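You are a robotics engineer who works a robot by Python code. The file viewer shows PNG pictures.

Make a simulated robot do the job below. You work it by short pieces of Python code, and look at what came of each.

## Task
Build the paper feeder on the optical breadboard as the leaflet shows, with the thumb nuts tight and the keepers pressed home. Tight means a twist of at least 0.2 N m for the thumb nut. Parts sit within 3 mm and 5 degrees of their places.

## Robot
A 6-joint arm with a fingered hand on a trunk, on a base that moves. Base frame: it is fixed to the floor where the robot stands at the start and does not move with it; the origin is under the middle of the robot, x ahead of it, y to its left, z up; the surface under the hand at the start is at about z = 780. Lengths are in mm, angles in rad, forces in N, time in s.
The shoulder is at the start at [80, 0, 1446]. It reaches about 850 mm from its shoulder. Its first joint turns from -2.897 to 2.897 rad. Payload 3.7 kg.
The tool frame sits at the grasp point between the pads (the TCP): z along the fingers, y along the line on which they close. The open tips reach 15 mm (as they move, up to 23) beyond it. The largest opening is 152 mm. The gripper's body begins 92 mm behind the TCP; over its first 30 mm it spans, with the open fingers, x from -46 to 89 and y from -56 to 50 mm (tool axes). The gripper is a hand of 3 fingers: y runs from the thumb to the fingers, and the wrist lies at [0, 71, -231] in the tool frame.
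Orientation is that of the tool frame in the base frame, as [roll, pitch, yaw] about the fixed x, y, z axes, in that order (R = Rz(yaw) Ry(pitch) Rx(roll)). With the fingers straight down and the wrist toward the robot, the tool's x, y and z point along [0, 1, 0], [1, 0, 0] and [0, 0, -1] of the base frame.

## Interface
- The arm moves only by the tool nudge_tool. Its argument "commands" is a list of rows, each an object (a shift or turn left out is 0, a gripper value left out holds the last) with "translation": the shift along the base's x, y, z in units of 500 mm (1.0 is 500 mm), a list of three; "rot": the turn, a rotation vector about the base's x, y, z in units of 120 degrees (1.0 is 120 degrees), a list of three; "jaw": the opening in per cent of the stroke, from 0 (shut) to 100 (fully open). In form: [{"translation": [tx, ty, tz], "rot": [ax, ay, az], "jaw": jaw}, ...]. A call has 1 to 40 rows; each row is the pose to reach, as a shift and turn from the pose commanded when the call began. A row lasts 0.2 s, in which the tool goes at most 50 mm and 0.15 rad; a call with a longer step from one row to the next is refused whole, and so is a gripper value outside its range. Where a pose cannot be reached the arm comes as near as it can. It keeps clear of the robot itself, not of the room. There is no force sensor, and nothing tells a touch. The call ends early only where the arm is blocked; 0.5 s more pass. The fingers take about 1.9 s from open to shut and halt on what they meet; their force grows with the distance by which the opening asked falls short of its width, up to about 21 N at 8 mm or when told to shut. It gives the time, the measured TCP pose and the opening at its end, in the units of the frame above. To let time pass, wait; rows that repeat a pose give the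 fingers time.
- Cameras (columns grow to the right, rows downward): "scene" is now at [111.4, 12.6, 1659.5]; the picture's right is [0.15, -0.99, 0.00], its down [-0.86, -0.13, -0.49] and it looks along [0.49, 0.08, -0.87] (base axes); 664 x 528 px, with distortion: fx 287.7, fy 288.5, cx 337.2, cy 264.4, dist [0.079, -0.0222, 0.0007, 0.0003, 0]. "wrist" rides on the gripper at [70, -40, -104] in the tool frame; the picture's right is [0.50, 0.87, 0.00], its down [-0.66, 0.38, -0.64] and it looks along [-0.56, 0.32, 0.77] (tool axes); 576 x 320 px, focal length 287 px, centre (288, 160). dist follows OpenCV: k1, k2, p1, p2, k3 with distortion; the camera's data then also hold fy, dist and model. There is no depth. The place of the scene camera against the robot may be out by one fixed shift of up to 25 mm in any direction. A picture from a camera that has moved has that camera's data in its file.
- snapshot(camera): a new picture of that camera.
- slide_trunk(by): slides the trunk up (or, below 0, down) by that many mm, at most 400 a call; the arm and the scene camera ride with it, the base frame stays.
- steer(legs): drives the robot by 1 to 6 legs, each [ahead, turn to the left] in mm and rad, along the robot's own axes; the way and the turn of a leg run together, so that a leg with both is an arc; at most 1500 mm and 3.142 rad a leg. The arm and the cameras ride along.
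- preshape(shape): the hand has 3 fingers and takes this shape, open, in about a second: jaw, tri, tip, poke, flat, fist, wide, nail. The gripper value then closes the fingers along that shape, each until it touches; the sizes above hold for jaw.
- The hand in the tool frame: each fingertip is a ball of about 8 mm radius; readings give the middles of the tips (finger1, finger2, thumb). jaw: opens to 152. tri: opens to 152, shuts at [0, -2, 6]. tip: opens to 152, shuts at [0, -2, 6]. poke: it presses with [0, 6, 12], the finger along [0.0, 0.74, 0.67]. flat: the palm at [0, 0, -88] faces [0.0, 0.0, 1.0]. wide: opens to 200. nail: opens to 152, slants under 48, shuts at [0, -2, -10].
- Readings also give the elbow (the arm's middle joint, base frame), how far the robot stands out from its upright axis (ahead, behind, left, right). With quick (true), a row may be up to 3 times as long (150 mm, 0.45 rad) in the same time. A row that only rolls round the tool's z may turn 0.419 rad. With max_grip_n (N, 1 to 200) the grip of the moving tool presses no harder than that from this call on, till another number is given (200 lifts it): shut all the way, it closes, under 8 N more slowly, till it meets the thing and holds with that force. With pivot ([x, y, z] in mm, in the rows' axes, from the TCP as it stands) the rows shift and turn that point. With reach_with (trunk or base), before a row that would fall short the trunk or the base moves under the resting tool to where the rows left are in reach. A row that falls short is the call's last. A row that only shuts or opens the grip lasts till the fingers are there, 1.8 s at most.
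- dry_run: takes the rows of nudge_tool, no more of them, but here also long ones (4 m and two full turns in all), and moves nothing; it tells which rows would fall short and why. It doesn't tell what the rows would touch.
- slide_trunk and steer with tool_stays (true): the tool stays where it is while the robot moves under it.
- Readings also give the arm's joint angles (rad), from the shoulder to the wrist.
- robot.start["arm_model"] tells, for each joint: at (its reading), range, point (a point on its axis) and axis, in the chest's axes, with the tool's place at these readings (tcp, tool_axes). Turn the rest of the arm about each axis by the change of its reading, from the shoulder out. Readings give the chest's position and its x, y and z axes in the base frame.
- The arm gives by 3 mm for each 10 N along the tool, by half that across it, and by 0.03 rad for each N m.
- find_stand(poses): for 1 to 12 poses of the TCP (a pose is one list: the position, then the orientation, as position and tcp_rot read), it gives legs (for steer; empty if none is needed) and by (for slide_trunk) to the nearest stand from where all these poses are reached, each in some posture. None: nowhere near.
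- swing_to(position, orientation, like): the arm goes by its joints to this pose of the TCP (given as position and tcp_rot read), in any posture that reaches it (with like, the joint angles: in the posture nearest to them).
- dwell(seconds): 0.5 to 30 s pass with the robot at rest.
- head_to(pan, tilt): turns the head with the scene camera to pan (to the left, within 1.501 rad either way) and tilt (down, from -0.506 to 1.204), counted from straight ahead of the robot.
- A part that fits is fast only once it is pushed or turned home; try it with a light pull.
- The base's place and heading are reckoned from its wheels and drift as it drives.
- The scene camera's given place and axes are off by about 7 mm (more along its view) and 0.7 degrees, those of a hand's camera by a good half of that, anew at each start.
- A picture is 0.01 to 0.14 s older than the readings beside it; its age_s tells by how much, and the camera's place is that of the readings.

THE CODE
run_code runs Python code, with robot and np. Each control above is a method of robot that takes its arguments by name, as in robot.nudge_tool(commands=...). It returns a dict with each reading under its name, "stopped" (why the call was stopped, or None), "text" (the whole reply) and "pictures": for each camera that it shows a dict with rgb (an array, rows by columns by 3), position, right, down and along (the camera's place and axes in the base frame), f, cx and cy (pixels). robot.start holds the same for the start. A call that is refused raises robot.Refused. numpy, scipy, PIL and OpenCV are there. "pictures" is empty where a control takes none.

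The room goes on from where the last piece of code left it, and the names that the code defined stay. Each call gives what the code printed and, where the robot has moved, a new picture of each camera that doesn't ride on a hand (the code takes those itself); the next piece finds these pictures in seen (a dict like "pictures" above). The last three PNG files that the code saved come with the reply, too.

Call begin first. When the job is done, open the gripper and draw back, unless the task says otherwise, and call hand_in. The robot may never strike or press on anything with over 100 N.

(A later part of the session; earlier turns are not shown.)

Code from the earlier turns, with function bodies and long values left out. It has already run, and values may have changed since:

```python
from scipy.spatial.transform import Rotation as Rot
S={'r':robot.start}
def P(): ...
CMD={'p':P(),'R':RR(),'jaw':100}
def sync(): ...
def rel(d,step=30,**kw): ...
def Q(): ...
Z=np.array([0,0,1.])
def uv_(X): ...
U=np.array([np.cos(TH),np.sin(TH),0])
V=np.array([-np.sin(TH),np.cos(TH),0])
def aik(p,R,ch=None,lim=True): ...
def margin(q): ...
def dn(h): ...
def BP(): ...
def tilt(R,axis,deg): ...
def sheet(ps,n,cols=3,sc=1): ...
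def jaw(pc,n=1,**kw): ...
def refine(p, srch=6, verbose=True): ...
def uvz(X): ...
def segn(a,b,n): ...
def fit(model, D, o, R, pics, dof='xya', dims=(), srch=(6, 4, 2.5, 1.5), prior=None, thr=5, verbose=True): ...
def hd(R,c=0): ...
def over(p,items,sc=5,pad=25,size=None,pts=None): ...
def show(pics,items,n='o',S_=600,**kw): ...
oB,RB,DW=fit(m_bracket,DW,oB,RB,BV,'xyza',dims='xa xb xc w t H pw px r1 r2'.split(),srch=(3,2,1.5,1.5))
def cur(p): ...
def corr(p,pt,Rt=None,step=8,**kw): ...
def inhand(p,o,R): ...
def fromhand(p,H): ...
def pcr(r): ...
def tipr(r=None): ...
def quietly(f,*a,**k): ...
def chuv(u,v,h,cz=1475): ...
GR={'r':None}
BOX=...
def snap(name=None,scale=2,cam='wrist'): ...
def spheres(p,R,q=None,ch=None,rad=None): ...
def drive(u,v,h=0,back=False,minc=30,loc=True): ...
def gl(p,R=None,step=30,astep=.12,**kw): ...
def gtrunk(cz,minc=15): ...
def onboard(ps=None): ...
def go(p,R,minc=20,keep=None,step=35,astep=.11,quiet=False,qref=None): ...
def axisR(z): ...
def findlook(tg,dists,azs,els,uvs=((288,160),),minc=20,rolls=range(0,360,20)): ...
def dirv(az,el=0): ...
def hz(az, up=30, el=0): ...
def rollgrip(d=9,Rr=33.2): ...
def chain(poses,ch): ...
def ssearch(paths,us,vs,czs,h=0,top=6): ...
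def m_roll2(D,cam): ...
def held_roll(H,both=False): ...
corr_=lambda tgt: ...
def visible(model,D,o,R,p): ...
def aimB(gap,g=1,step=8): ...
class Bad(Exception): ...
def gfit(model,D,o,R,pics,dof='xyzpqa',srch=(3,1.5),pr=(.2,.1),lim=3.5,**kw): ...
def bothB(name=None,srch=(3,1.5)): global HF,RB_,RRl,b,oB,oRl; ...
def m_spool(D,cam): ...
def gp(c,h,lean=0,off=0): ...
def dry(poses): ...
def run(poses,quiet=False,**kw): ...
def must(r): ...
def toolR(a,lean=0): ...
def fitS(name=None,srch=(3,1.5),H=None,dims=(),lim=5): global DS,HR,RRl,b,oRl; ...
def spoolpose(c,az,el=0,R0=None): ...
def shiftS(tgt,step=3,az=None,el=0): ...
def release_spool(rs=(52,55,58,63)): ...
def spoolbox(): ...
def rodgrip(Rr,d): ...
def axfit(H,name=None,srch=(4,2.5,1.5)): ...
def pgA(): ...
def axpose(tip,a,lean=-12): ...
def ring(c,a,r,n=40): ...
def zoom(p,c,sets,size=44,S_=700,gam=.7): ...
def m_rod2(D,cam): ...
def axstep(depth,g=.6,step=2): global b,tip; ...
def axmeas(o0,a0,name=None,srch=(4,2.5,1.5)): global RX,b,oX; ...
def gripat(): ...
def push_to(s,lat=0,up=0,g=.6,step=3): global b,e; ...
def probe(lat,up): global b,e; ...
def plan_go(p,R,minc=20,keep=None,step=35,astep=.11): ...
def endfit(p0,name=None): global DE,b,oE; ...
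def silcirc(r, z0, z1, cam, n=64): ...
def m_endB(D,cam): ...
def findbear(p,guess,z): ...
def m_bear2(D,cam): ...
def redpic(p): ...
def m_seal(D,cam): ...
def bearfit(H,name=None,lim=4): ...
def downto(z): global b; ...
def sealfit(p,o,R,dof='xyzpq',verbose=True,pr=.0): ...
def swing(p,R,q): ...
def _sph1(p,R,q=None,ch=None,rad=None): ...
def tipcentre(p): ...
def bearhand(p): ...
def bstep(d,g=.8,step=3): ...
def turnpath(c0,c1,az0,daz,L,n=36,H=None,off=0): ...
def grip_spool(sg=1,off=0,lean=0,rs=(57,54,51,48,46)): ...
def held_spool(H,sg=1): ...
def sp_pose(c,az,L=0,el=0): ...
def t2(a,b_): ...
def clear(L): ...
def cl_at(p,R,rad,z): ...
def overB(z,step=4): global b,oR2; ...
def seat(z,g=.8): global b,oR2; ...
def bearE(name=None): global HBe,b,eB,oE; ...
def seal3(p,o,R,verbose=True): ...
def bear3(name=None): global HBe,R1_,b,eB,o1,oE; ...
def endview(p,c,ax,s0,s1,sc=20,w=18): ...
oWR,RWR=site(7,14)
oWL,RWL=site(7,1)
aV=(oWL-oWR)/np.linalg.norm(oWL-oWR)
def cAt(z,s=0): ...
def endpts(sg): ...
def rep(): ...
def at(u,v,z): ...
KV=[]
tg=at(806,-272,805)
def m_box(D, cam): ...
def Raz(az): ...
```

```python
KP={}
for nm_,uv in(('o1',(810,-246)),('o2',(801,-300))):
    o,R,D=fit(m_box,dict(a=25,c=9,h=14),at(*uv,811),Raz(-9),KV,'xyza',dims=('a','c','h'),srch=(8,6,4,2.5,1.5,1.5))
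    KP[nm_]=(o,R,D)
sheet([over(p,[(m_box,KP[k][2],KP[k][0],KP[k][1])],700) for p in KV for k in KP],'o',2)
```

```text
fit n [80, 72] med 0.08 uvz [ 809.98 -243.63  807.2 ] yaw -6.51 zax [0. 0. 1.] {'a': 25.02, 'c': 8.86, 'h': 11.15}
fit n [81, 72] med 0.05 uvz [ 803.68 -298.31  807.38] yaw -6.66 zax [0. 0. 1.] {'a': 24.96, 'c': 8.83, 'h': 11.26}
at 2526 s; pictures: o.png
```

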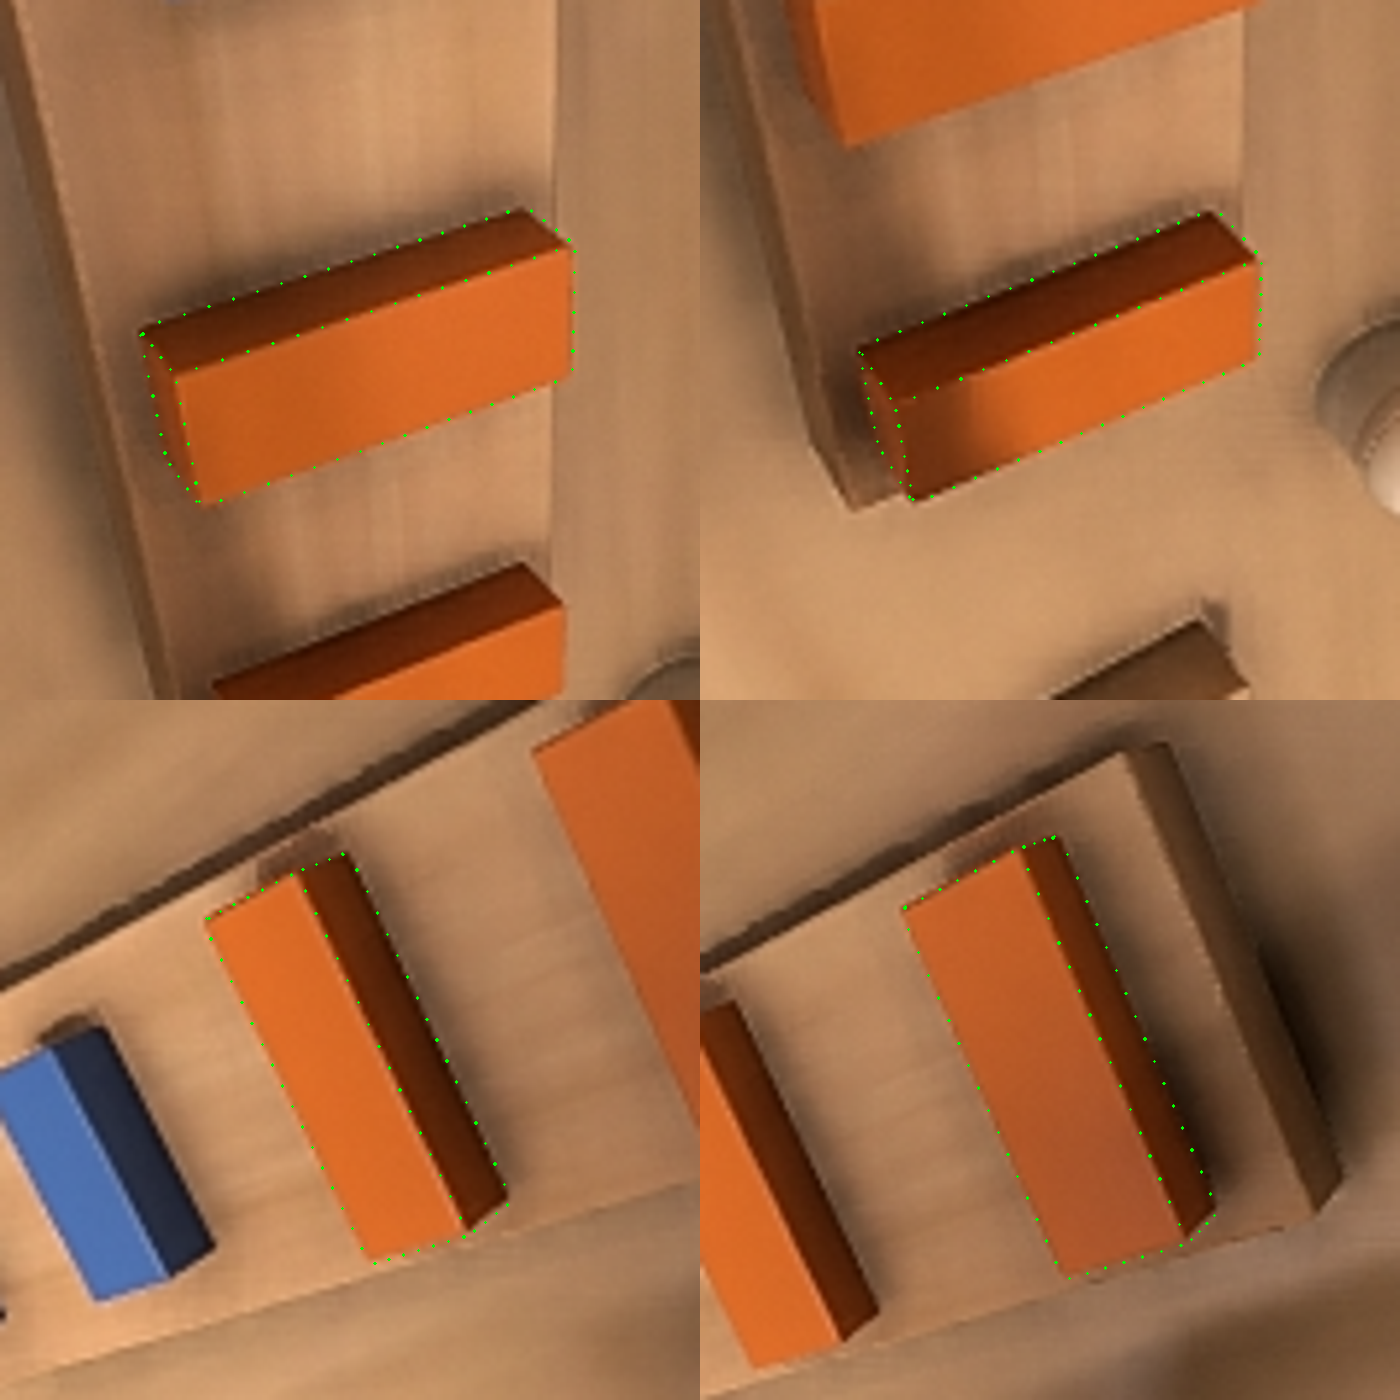

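```python
o1,o2=KP['o1'][0],KP['o2'][0];dT=o1-o2;dT[2]=0;print(np.linalg.norm(dT))
for nm_,k in(('b2',1),('b1',2)):
    o,R,D=fit(m_box,dict(a=19,c=8.9,h=11.2),o1+dT*k,Raz(-6.6),KV,'xyza',dims=('a','c','h'),srch=(6,4,2.5,1.5,1.5))
    KP[nm_]=(o,R,D)
oT_=o1+dT*.5;oT_[2]=795.5
oT_,RT_,DT_=fit(m_box,dict(a=102,c=31,h=14),oT_,Raz(83.4),KV,'xyza',dims=('a','c','h'),srch=(8,6,4,2.5,1.5,1.5))
sheet([over(p,[(m_box,KP[k][2],KP[k][0],KP[k][1]) for k in KP]+[(m_box,DT_,oT_,RT_)],800) for p in KV],'o',2)
```

```text
55.039657351005445
fit n [28, 76] med 0.04 uvz [ 816.56 -188.96  807.11] yaw -6.65 zax [0. 0. 1.] {'a': 18.95, 'c': 8.91, 'h': 11.02}
fit n [76] med 0.03 uvz [ 822.97 -134.3   807.18] yaw -6.41 zax [0. 0. 1.] {'a': 18.86, 'c': 8.96, 'h': 11.02}
fit n [38, 84] med 0.11 uvz [ 813.85 -210.85  793.94] yaw 83.48 zax [0. 0. 1.] {'a': 107.37, 'c': 30.07, 'h': 0.0}
at 2526 s; pictures: o.png
```

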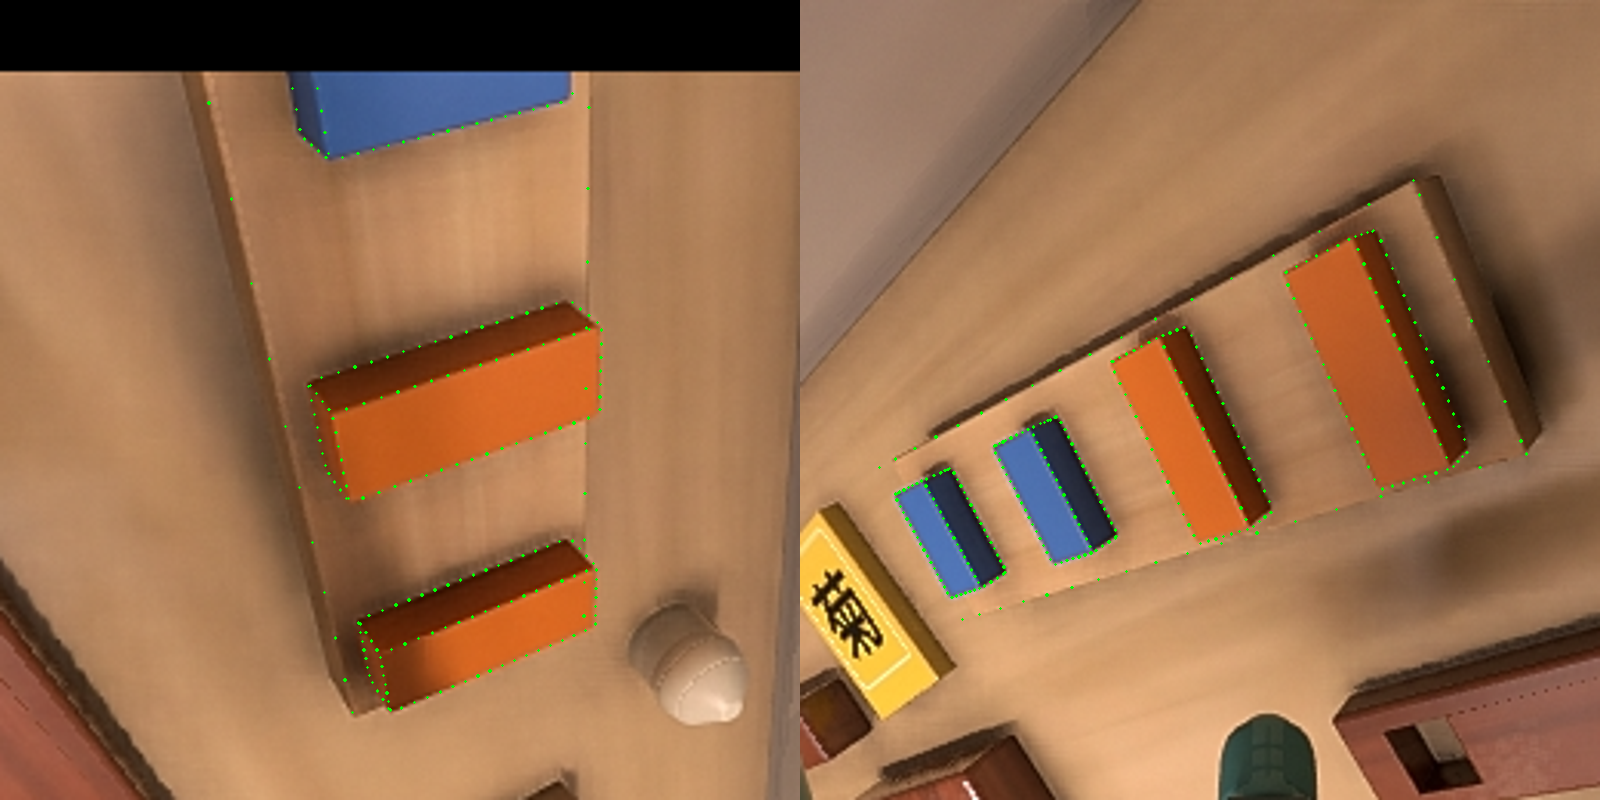

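```python
def kgrip(o,d,idle,t=0,a=25,dz=3.8):
    # o: middle of keeper top; d: horizontal unit toward the idle finger; idle: tool azimuth of idle finger
    e=np.array([np.cos(np.radians(idle)),np.sin(np.radians(idle)),0]);rc=(a+8)/np.cos(np.pi/6);t=np.radians(t)
    E=d*np.cos(t)+Z*np.sin(t);zz=-Z*np.cos(t)+d*np.sin(t)
    R=np.c_[E,np.cross(zz,E),zz]@np.c_[e,np.cross(Z,e),Z].T
    return o-Z*dz-R@(-rc/2*e+Z*6),R
def info(p,R,r=46):
    g=GR['r'];GR['r']=r;qs=[q for q in aik(p,R) if q[5]<0]
    out='no ik'
    if qs:
        q=max(qs,key=margin);out=(round(float(min(margin(q),abs(q[5])-.15)),2),q.round(1).tolist(),{k:v for k,v in clear(spheres(p,R,q)).items() if v<25})
    GR['r']=g;return out
kWR=oWR+RWR@[-48.55,0,DW['H']+11.1];kWL=oWL+RWL@[-48.55,0,DW['H']+11.1];print(uvz(kWR),uvz(kWL))
for idle in(30,150,270):
  for t in(0,15):
    print('idle',idle,'t',t)
    print('  pick o2 -V',info(*kgrip(o2,dirv(-96.6,0),idle,t)))
    print('  pick o1 +V',info(*kgrip(o1,dirv(83.4,0),idle,t)))
    for nm_,kk,d in(('R out',kWR,-aV),('R in',kWR,aV),('L out',kWL,aV),('L in',kWL,-aV)):
        print('  place',nm_,info(*kgrip(kk+Z*10,d,idle,t),38))
```

```text
[ 575.083 -528.435  892.378] [ 572.867 -300.546  892.378]
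idle 30 t 0
  pick o2 -V (0.19, [0.3, 0.5, 0.0, 0.5, 0.8, -0.6, 1.9], {'table': 14, 'wall': 7, 'pins': 23, 'pinblock': 23, 'tray': 0, 'keepers': -9})
  pick o1 +V no ik
  place R out (0.36, [1.1, 0.3, 0.0, 1.3, 0.7, -1.6, 1.5], {'wR': 8, 'spool': 7})
  place R in (0.16, [0.7, 0.2, 0.0, 1.4, -0.7, -1.8, -1.3], {'wR': 8, 'spool': -8})
  place L out no ik
  place L in (0.61, [0.6, -0.3, 0.0, 2.0, 0.6, -1.4, 2.0], {'wL': 8, 'spool': -8})
idle 30 t 15
  pick o2 -V (0.34, [0.1, 0.5, 0.0, 0.7, 0.2, -0.6, 2.4], {'table': 13, 'wall': 3, 'tray': -1, 'keepers': -9})
  pick o1 +V no ik
  place R out (0.51, [1.0, 0.1, 0.0, 1.6, 0.6, -1.5, 1.5], {'wR': 8, 'spool': 7})
  place R in (0.12, [0.8, 0.4, 0.0, 1.2, -0.5, -1.9, -1.5], {'wR': 8, 'spool': 6})
  place L out no ik
  place L in (0.53, [0.3, -0.3, 0.0, 2.0, 0.3, -1.2, 2.2], {'wL': 8, 'spool': 6})
idle 150 t 0
  pick o2 -V no ik
  pick o1 +V (0.04, [-0.1, 0.6, 0.0, 0.4, -0.9, -0.6, -1.7], {'table': 14, 'tray': -1, 'keepers': -9})
  place R out no ik
  place R in (0.35, [0.9, -0.0, 0.0, 1.7, 0.3, -1.1, 2.7], {'wR': 8, 'spool': -8})
  place L out (0.38, [0.1, -0.4, 0.0, 2.0, -0.3, -1.0, -2.6], {'wL': 8, 'spool': 7})
  place L in no ik
idle 150 t 15
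  pick o2 -V no ik
  pick o1 +V (0.32, [0.0, 0.5, 0.0, 0.7, -0.3, -0.6, -2.2], {'table': 13, 'tray': -2, 'keepers': -9})
  place R out no ik
  place R in (0.35, [1.0, 0.2, 0.0, 1.5, 0.5, -1.3, 2.7], {'wR': 8, 'spool': 6})
  place L out (0.02, [0.4, -0.3, 0.0, 2.0, 0.1, -1.1, -3.0], {'wL': 8, 'spool': 7})
  place L in no ik
idle 270 t 0
  pick o2 -V no ik
  pick o1 +V no ik
  place R out (0.7, [0.8, 0.1, 0.0, 1.6, -0.5, -1.2, -2.3], {'wR': 8, 'spool': 7})
  place R in no ik
  place L out (0.03, [0.5, -0.1, 0.0, 1.8, 0.7, -2.0, 1.3], {'wL': 8, 'spool': 7})
  place L in (0.38, [0.1, -0.2, 0.0, 1.9, -0.7, -1.6, -1.7], {'wL': 8, 'spool': -8})
idle 270 t 15
  pick o2 -V no ik
  pick o1 +V no ik
  place R out (0.92, [0.7, 0.0, 0.0, 1.6, -0.8, -1.1, -2.0], {'wR': 8, 'spool': 7})
  place R in no ik
  place L out no ik
  place L in (0.26, [-0.2, -0.2, 0.0, 1.8, -1.0, -1.7, -1.5], {'wL': 8, 'spool': 6})
at 2526 s; pictures: none, as the robot has not moved
```

```python
bu,bv=uv_(BP());print(bu,bv)
for t in(0,8,16):
  for nm_,kk,d in(('o2',o2,dirv(-96.6,0)),('o1',o1,dirv(-96.6,0)),('R out',kWR,-aV),('L in',kWL,-aV)):
    p_,R_=kgrip(kk,d,270,t);row=[]
    for cz in(1360,1380,1400,1420,1440,1460,1480):
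        c=chain([(p_+Z*50,R_),(p_,R_)],chuv(bu,bv,0,cz));row.append(None if c is None else round(float(c[0]),2))
    print(t,nm_,row)
```

```text
255.1335022348823 -233.19127757913103
0 o2 [0.28, 0.34, 0.3, None, None, None, None]
0 o1 [0.22, 0.28, 0.16, None, None, None, None]
0 R out [0.31, 0.38, 0.44, 0.51, 0.57, 0.6, 0.63]
0 L in [None, None, 0.04, 0.1, 0.16, 0.22, 0.27]
8 o2 [0.26, 0.32, 0.09, None, None, None, None]
8 o1 [0.21, 0.17, None, None, None, None, None]
8 R out [0.41, 0.47, 0.53, 0.6, 0.65, 0.69, 0.74]
8 L in [None, None, 0.03, 0.08, 0.13, 0.18, 0.23]
16 o2 [0.25, 0.05, None, None, None, None, None]
16 o1 [0.04, None, None, None, None, None, None]
16 R out [0.45, 0.5, 0.56, 0.62, 0.68, 0.74, 0.81]
16 L in [None, None, 0.02, 0.06, 0.1, 0.14, 0.18]
at 2526 s; pictures: none, as the robot has not moved
```

```python
BOX['keepers']=(776,850,-311,-122,808)
gl(CMD['p']+Z*60-U*40,None,20,quiet=True,minc=10)
r=go(at(720,-290,1010),tilt(dn(120),dirv(120,0),0),25) or go(at(720,-290,1010),dn(160),25)
assert r and gtrunk(1385)
jaw(pcr(47),2)
pK,RK_=kgrip(o2,dirv(-96.6,0),270,3)
r=go(pK+Z*45,RK_,20);b=refine(snap('w0',2));print(tipr(),Q().round(2))
```

```text
t2538 uvz [ 719.4 -291.2 1010.2] h 120.3 w 152.3 m 0.36 cz 1476  
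t2539 uvz [ 721.2 -290.7  919.1] h 120.2 w 152.3 m 0.36 cz 1387  
t2543 uvz [ 801.7 -318.2  856. ] h 83.5 w 77.1 m 0.36 cz 1387  
few rings 0
[[47.1, 5.7], [48.4, 5.7], [47.3, 5.9]] [ 0.01  0.56  0.    1.   -0.74 -1.64 -1.49]
at 2543 s; pictures: scene, w0.png
```

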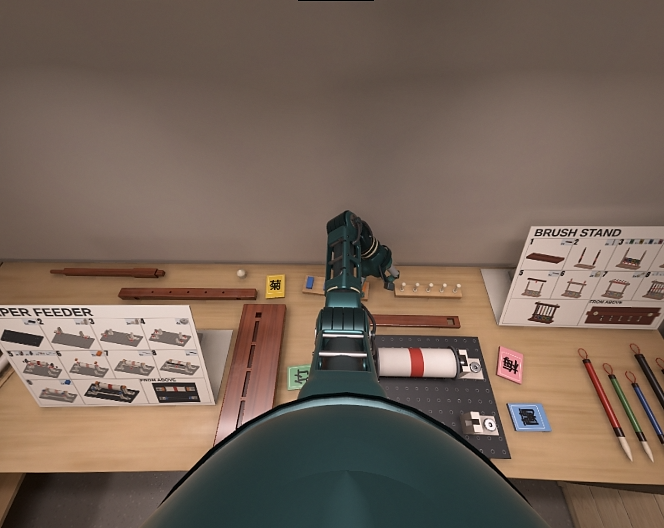

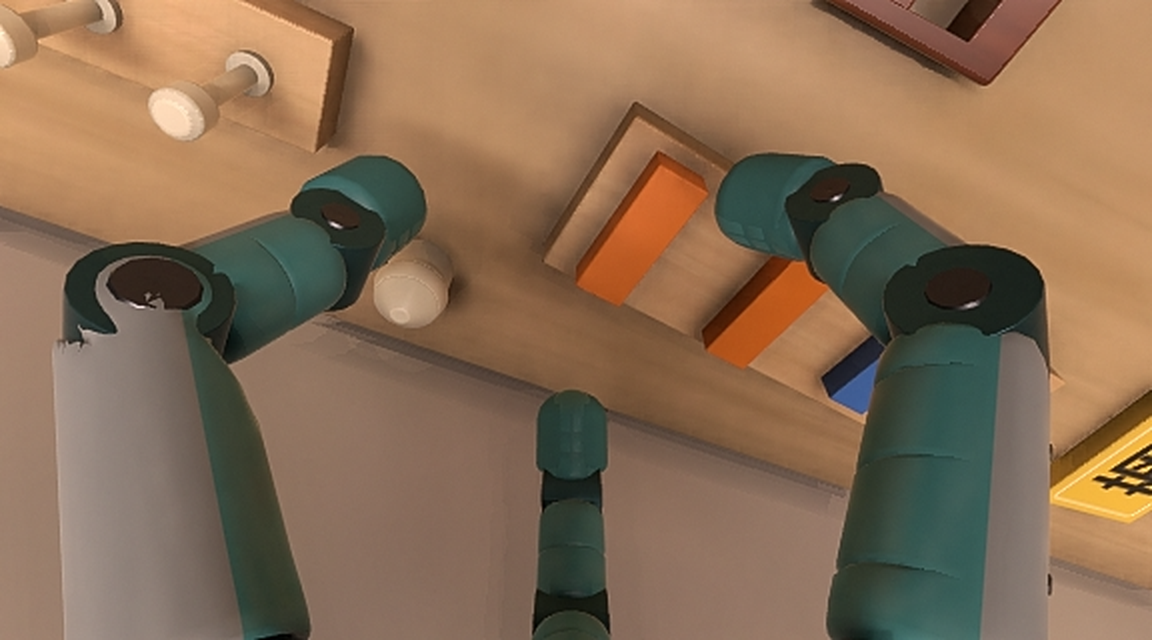

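```python
DKO=dict(a=25,c=8.9,h=11.05);DKB=dict(a=18.95,c=8.9,h=11.05)
KS=dict(o=o2.copy(),R=Raz(-6.6),D=DKO,H=None,m=m_box)
def fitK(name=None,H=None,srch=(4,2.5,1.5),dof='xyzpqa',lim=5,pri=(.03,.05)):
    global b
    b=refine(snap(name),verbose=False)
    o,R=(KS['o'],KS['R']) if H is None else fromhand(b,H)
    o_,R_,_=quietly(fit,KS['m'],KS['D'],o,R,[b],dof,srch=srch,prior=np.array([pri[0]]*3+[pri[1]]*3))
    if np.linalg.norm(o_-o)>lim: raise Bad('keeper fit jumped %s'%(o_-o))
    KS['o'],KS['R']=o_,R_;KS['H']=inhand(b,o_,R_);z=R_[:,2]
    print('keeper',uvz(o_).round(2),'yaw %.2f tiltU %.2f tiltV %.2f'%(hd(R_),np.degrees(z@U),np.degrees(z@V)),'inhand',KS['H'][0].round(1),'lag',(uvz(cur(b)[0])-uvz(CMD['p'])).round(1))
def showK(n='o',S_=800): show([b],[(KS['m'],KS['D'],KS['o'],KS['R'])],n,S_)
def tips():
    r=S['r'];return [k for k in r if 'finger' in k or 'thumb' in k or 'tip' in k]
fitK(dof='xyza',srch=(6,4,2.5,1.5))
pK,RK_=kgrip(KS['o'],-KS['R'][:,1],270,3)
corr(b,pK+Z*14,RK_,8,quiet=True);fitK(dof='xyza')
pK,RK_=kgrip(KS['o'],-KS['R'][:,1],270,3)
corr(b,pK,RK_,4,quiet=True);fitK('w0',dof='xyza');showK()
print(RK_.T@(KS['o']-pK))
```

```text
keeper [ 803.21 -296.28  806.95] yaw -6.24 tiltU 0.00 tiltV 0.00 inhand [ 0.8 24.4 47.9] lag [ 0.1 -1.3  0.4]
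keeper [ 803.28 -297.63  807.35] yaw -6.14 tiltU 0.00 tiltV 0.00 inhand [-0.9 17.8 15.1] lag [-0.5 -0.9 -0.4]
keeper [ 803.46 -296.18  807.26] yaw -6.29 tiltU 0.00 tiltV 0.00 inhand [-0.1 19.3  2.2] lag [-0.6  0.2 -0.4]
[-0.026 20.313  2.223]
at 2546 s; pictures: scene, w0.png, o.png
```

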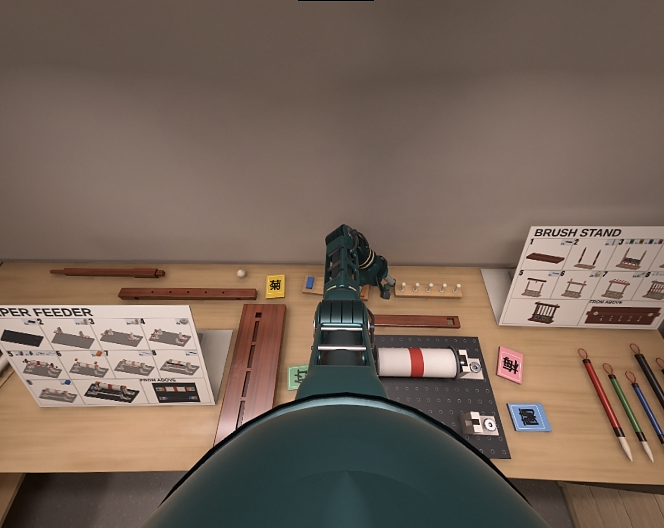

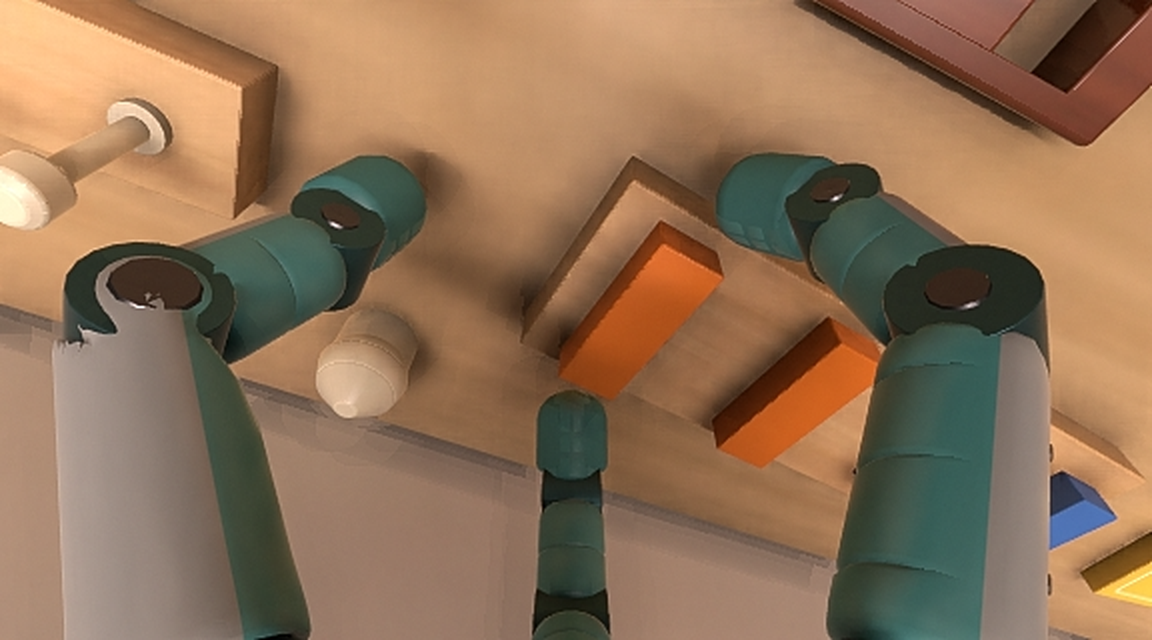

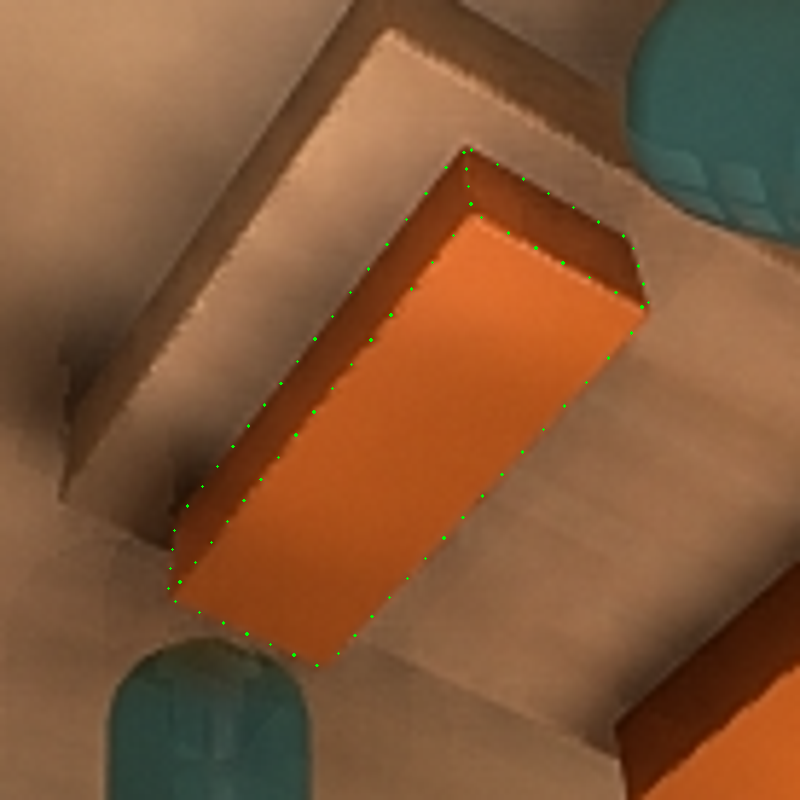

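```python
for r_ in(42,39.5,37,35):
    jaw(pcr(r_),2);print(r_,np.round(S['r']['fingertips'],1).tolist());fitK()
snap('w0',2);showK()
```

```text
42 [[36.3, 20.4, 6.6], [-35.7, 20.4, 5.9], [0.4, -42.1, 6.4]]
keeper [ 803.67 -296.42  807.49] yaw -6.38 tiltU 0.02 tiltV 0.08 inhand [-0.2 18.8  2. ] lag [-0.4  0.4 -0.3]
39.5 [[34.4, 20.0, 5.1], [-34.0, 18.8, 6.0], [-0.4, -40.3, 5.8]]
keeper [ 803.21 -296.52  807.79] yaw -6.57 tiltU 0.20 tiltV -0.30 inhand [ 0.1 18.5  1.8] lag [-0.5  0.5 -0.2]
37 [[33.1, 19.6, 7.2], [-33.1, 18.2, 5.4], [0.0, -37.1, 5.6]]
keeper [ 803.32 -296.86  806.19] yaw -6.41 tiltU 0.15 tiltV -0.20 inhand [-0.1 18.4  2.5] lag [-0.6  0.4 -1.2]
35 [[33.1, 19.6, 7.2], [-32.9, 19.5, 7.0], [-0.5, -34.0, 4.8]]
keeper [ 803.28 -296.91  806.25] yaw -6.41 tiltU 0.25 tiltV -0.05 inhand [-0.1 18.4  2.5] lag [-0.6  0.4 -1.1]
at 2549 s; pictures: scene, w0.png, o.png
```

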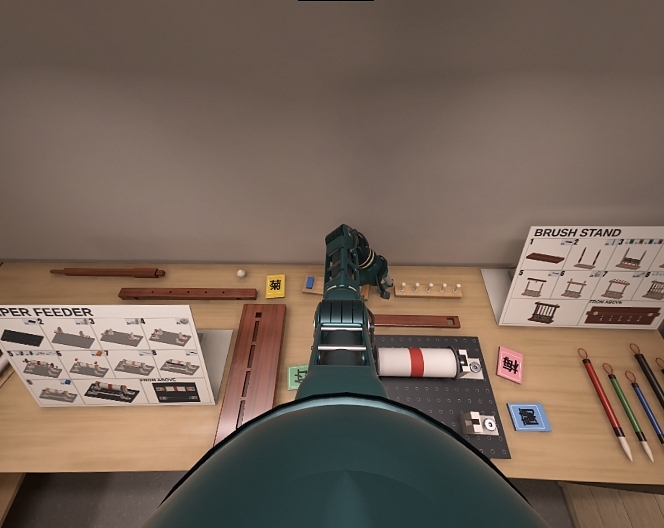

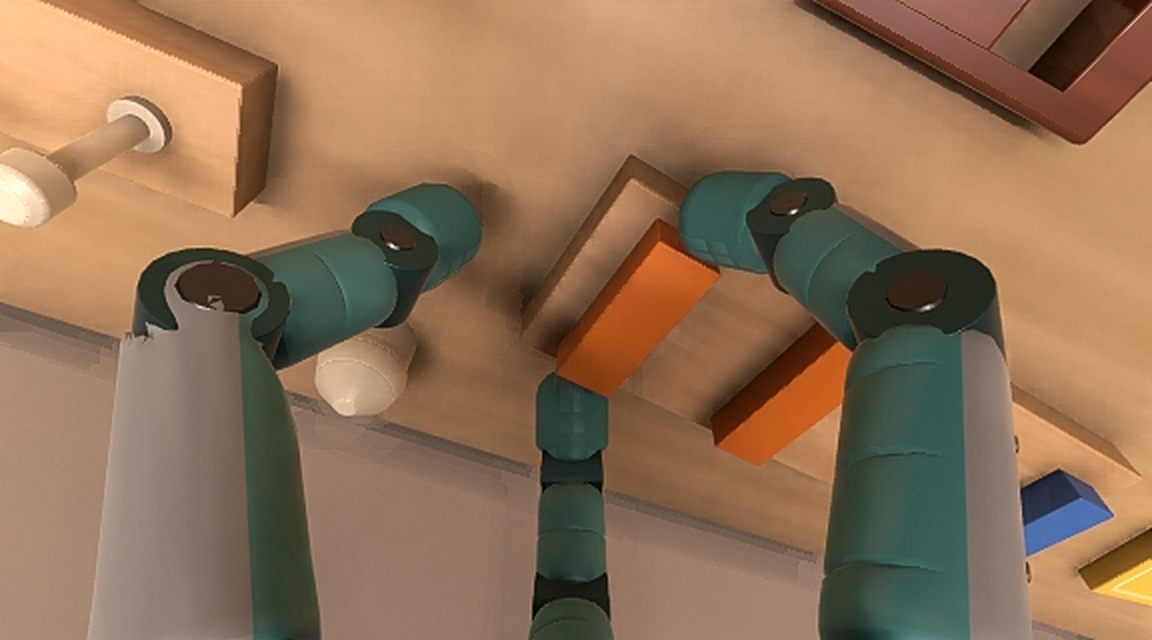

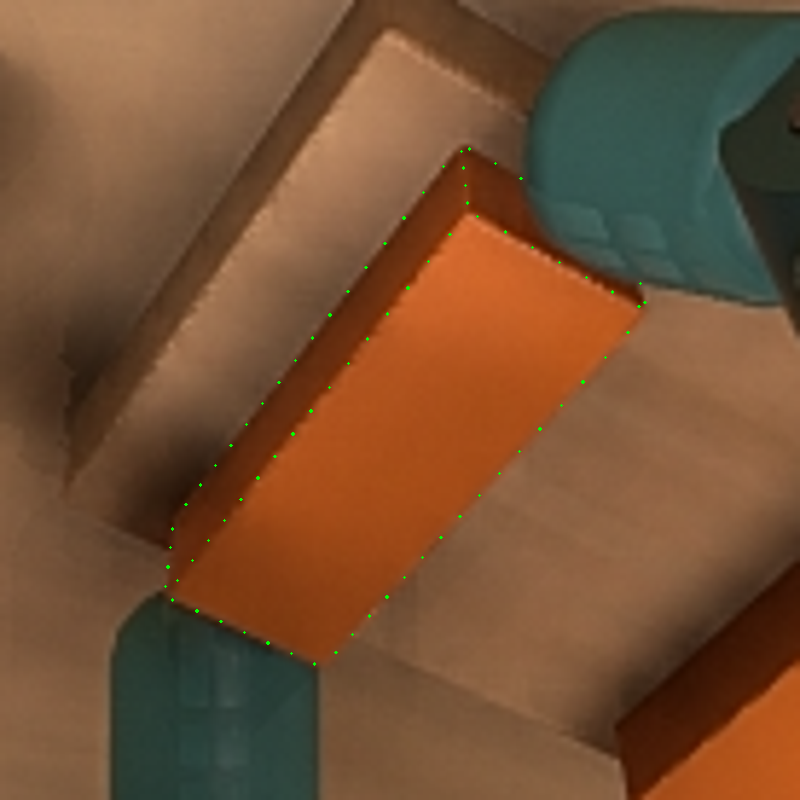

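```python
for dz in(3,5,8):
    rel(Z*dz,2,quiet=True);fitK(H=KS['H'],srch=(6,4,2.5,1.5),lim=8)
rel(Z*22,5,quiet=True);fitK('w0',H=KS['H']);showK()
```

```text
keeper [ 803.13 -296.64  808.84] yaw -6.24 tiltU 0.41 tiltV 0.29 inhand [-0.1 18.3  2.3] lag [-0.8  0.7 -1.7]
keeper [ 802.95 -296.86  813.63] yaw -6.33 tiltU 0.50 tiltV 1.74 inhand [-0.2 18.4  2.4] lag [-1.1  0.3 -1.8]
keeper [ 802.81 -297.91  823.19] yaw -6.15 tiltU 0.98 tiltV 4.37 inhand [-0.1 18.7  2. ] lag [-1.1 -1.  -0.6]
keeper [ 803.88 -295.55  844.35] yaw -6.20 tiltU 1.61 tiltV 10.93 inhand [ 0.  20.   1.5] lag [-0.1  0.1 -1.9]
at 2554 s; pictures: scene, w0.png, o.png
```

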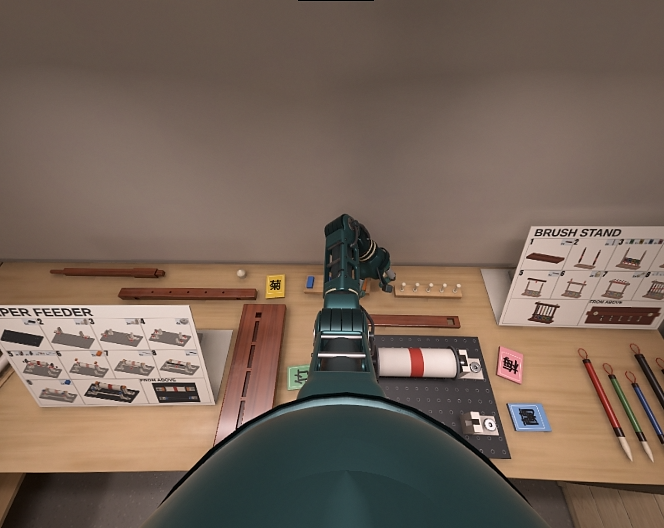

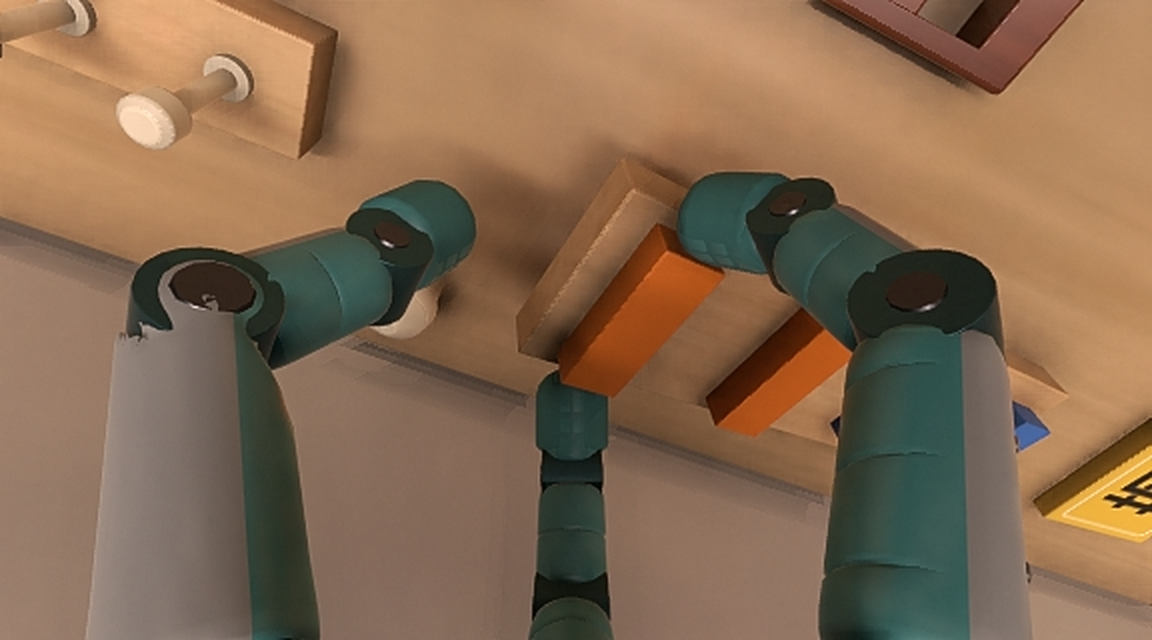

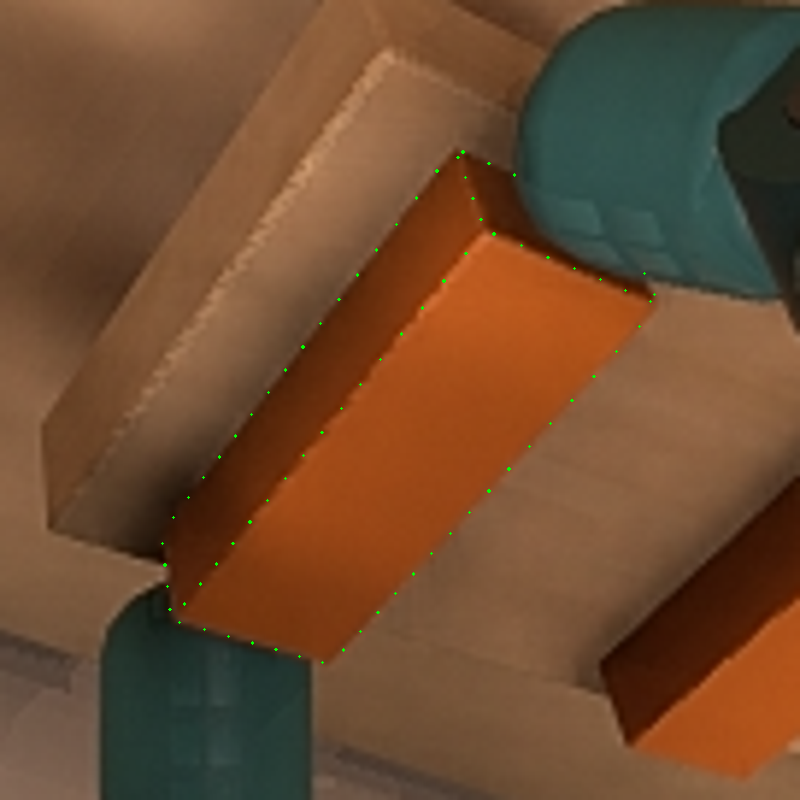

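```python
bT=b;KVtilt=refine(snap(),verbose=False);sT=snap('s0',2,'scene')
rel(-Z*22,4,quiet=True);fitK(H=KS['H'],srch=(6,4,2.5,1.5),lim=8)
rel(-Z*9,3,quiet=True);fitK(H=KS['H'],srch=(6,4,2.5,1.5),lim=8)
rel(-Z*5,2,quiet=True);fitK('w0',H=KS['H'],srch=(6,4,2.5,1.5),lim=8)
```

```text
keeper [ 803.63 -297.07  822.25] yaw -6.20 tiltU 1.14 tiltV 6.50 inhand [-0.1 19.3  1.8] lag [-0.3 -0.8 -1.7]
keeper [ 803.93 -297.11  813.42] yaw -6.12 tiltU 0.91 tiltV 5.16 inhand [-0.2 19.2  1.9] lag [-0.1 -0.7 -1.5]
keeper [ 805.37 -297.8   807.79] yaw -6.22 tiltU 0.81 tiltV 4.55 inhand [-0.2 19.2  1.9] lag [ 1.3 -1.4 -2.1]
at 2558 s; pictures: scene, s0.png, w0.png
```

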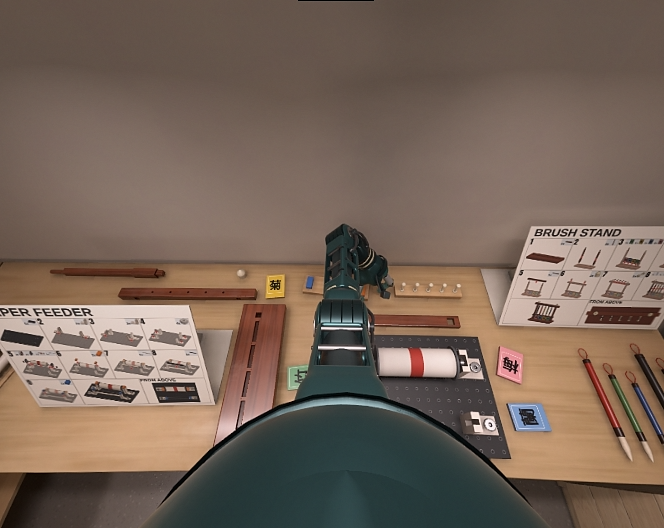

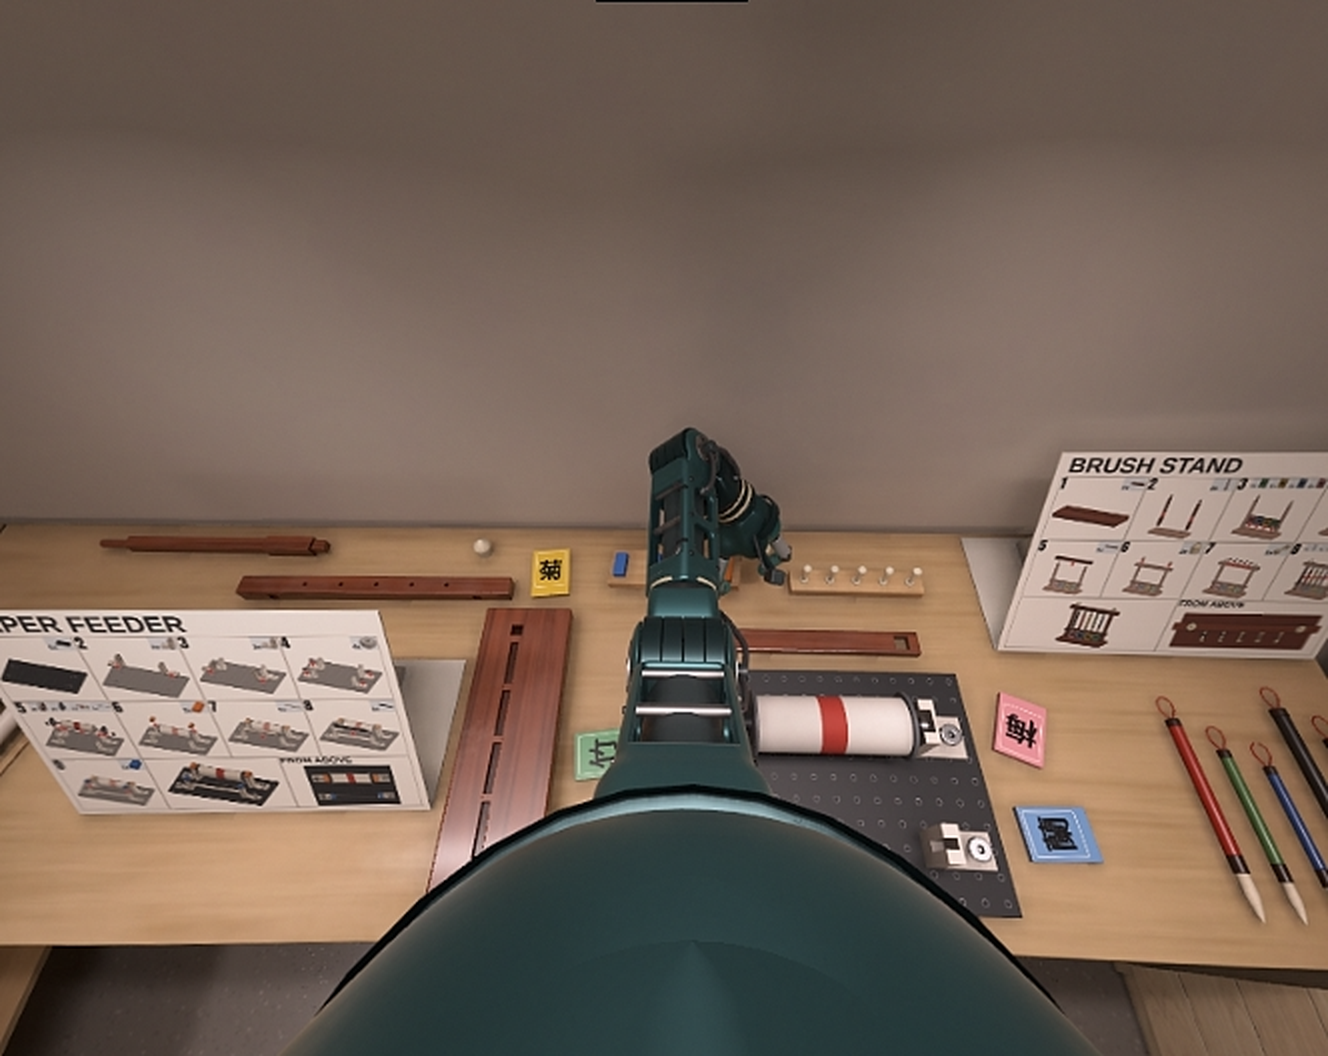

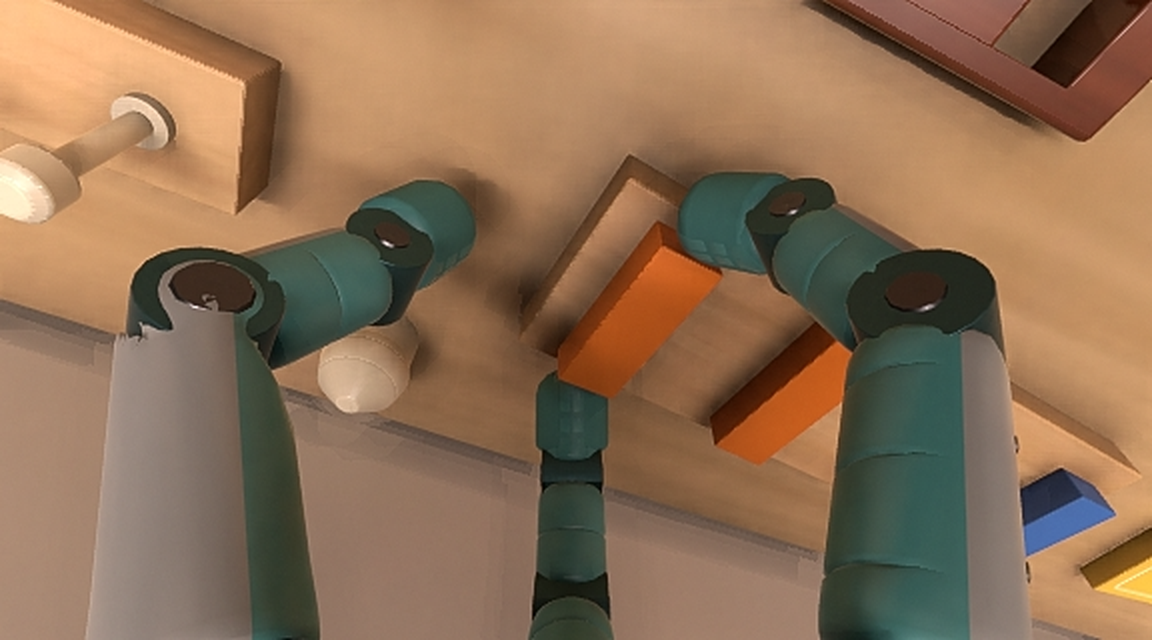

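```python
bNow=b
# tray model from the earlier pictures, origin at the middle of top face of the -V end region
oT0=o1+dT*.5;oT0[2]=794.5
oT0,RT0,DT0=fit(m_box,dict(a=101,c=30,h=13.8),oT0,Raz(83.45),[KV[1],bNow],'xyza',dims=('a','c'),srch=(4,2.5,1.5,1.5))
def m_trayend(D,cam):
    c,h=30.,13.8;E=[]
    for z in(0,-h): E+=[segn((0,-c,z),(0,c,z),16)]+[segn((0,s*c,z),(90,s*c,z),20) for s in(1,-1)]
    E+=[segn((0,s*c,0),(0,s*c,-h),4) for s in(1,-1)]
    return E,[('box',(0,-c,-h),(200,c,0))]
oE0=oT0-RT0[:,0]*DT0['a']
oE1,RE1,_=fit(m_trayend,{},oE0,RT0,[bNow],'xyzpqa',srch=(4,2.5,1.5,1.5),prior=np.array([.05]*6))
piv=oT0+RT0[:,0]*DT0['a']-Z*13.8;dR=Rot.from_rotvec(RT0[:,1]*np.radians(10.5)).as_matrix()
oE2,RE2,_=fit(m_trayend,{},piv+dR@(oE0-piv),dR@RT0,[bT],'xyzpqa',srch=(10,7,4,2.5,1.5,1.5),prior=np.array([.02]*6))
oK2,RK2,_=fit(m_box,DKO,at(803.88,-295.55,844.35),Rot.from_rotvec(RT0[:,1]*np.radians(10.9)).as_matrix()@Raz(-6.2),[bT],'xyzpqa',srch=(3,1.5))
print('keeper in tray now',RE1.T@(KS['o']-oE1),'tilted',RE2.T@(oK2-oE2),np.degrees(Rot.from_matrix(RE2.T@RK2@Raz(83.4).T@Raz(-6.6)@np.eye(3)).as_rotvec()))
print('start',RT0.T@(o2-oE0))
sheet([over(bNow,[(m_trayend,{},oE1,RE1)],800),over(bT,[(m_trayend,{},oE2,RE2)],800)],'o',2)
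```

```text
fit n [57, 40] med 0.13 uvz [ 812.95 -220.75  796.33] yaw 83.6 zax [0. 0. 1.] {'a': 98.49, 'c': 29.57}
fit n [55] med 0.07 uvz [ 802.27 -318.88  797.15] yaw 84.01 zax [0.033 0.006 0.999] {}
fit n [54] med 0.11 uvz [ 800.98 -316.77  837.38] yaw 83.98 zax [0.014 0.195 0.981] {}
fit n [74] med 0.08 uvz [ 803.88 -295.55  844.35] yaw -6.2 zax [-0.003  0.193  0.981] {}
keeper in tray now [21.243 -0.525 10.756] tilted [19.651 -0.378 11.   ] [ -0.124   1.514 179.894]
start [20.382  0.558 11.047]
at 2558 s; pictures: o.png
```

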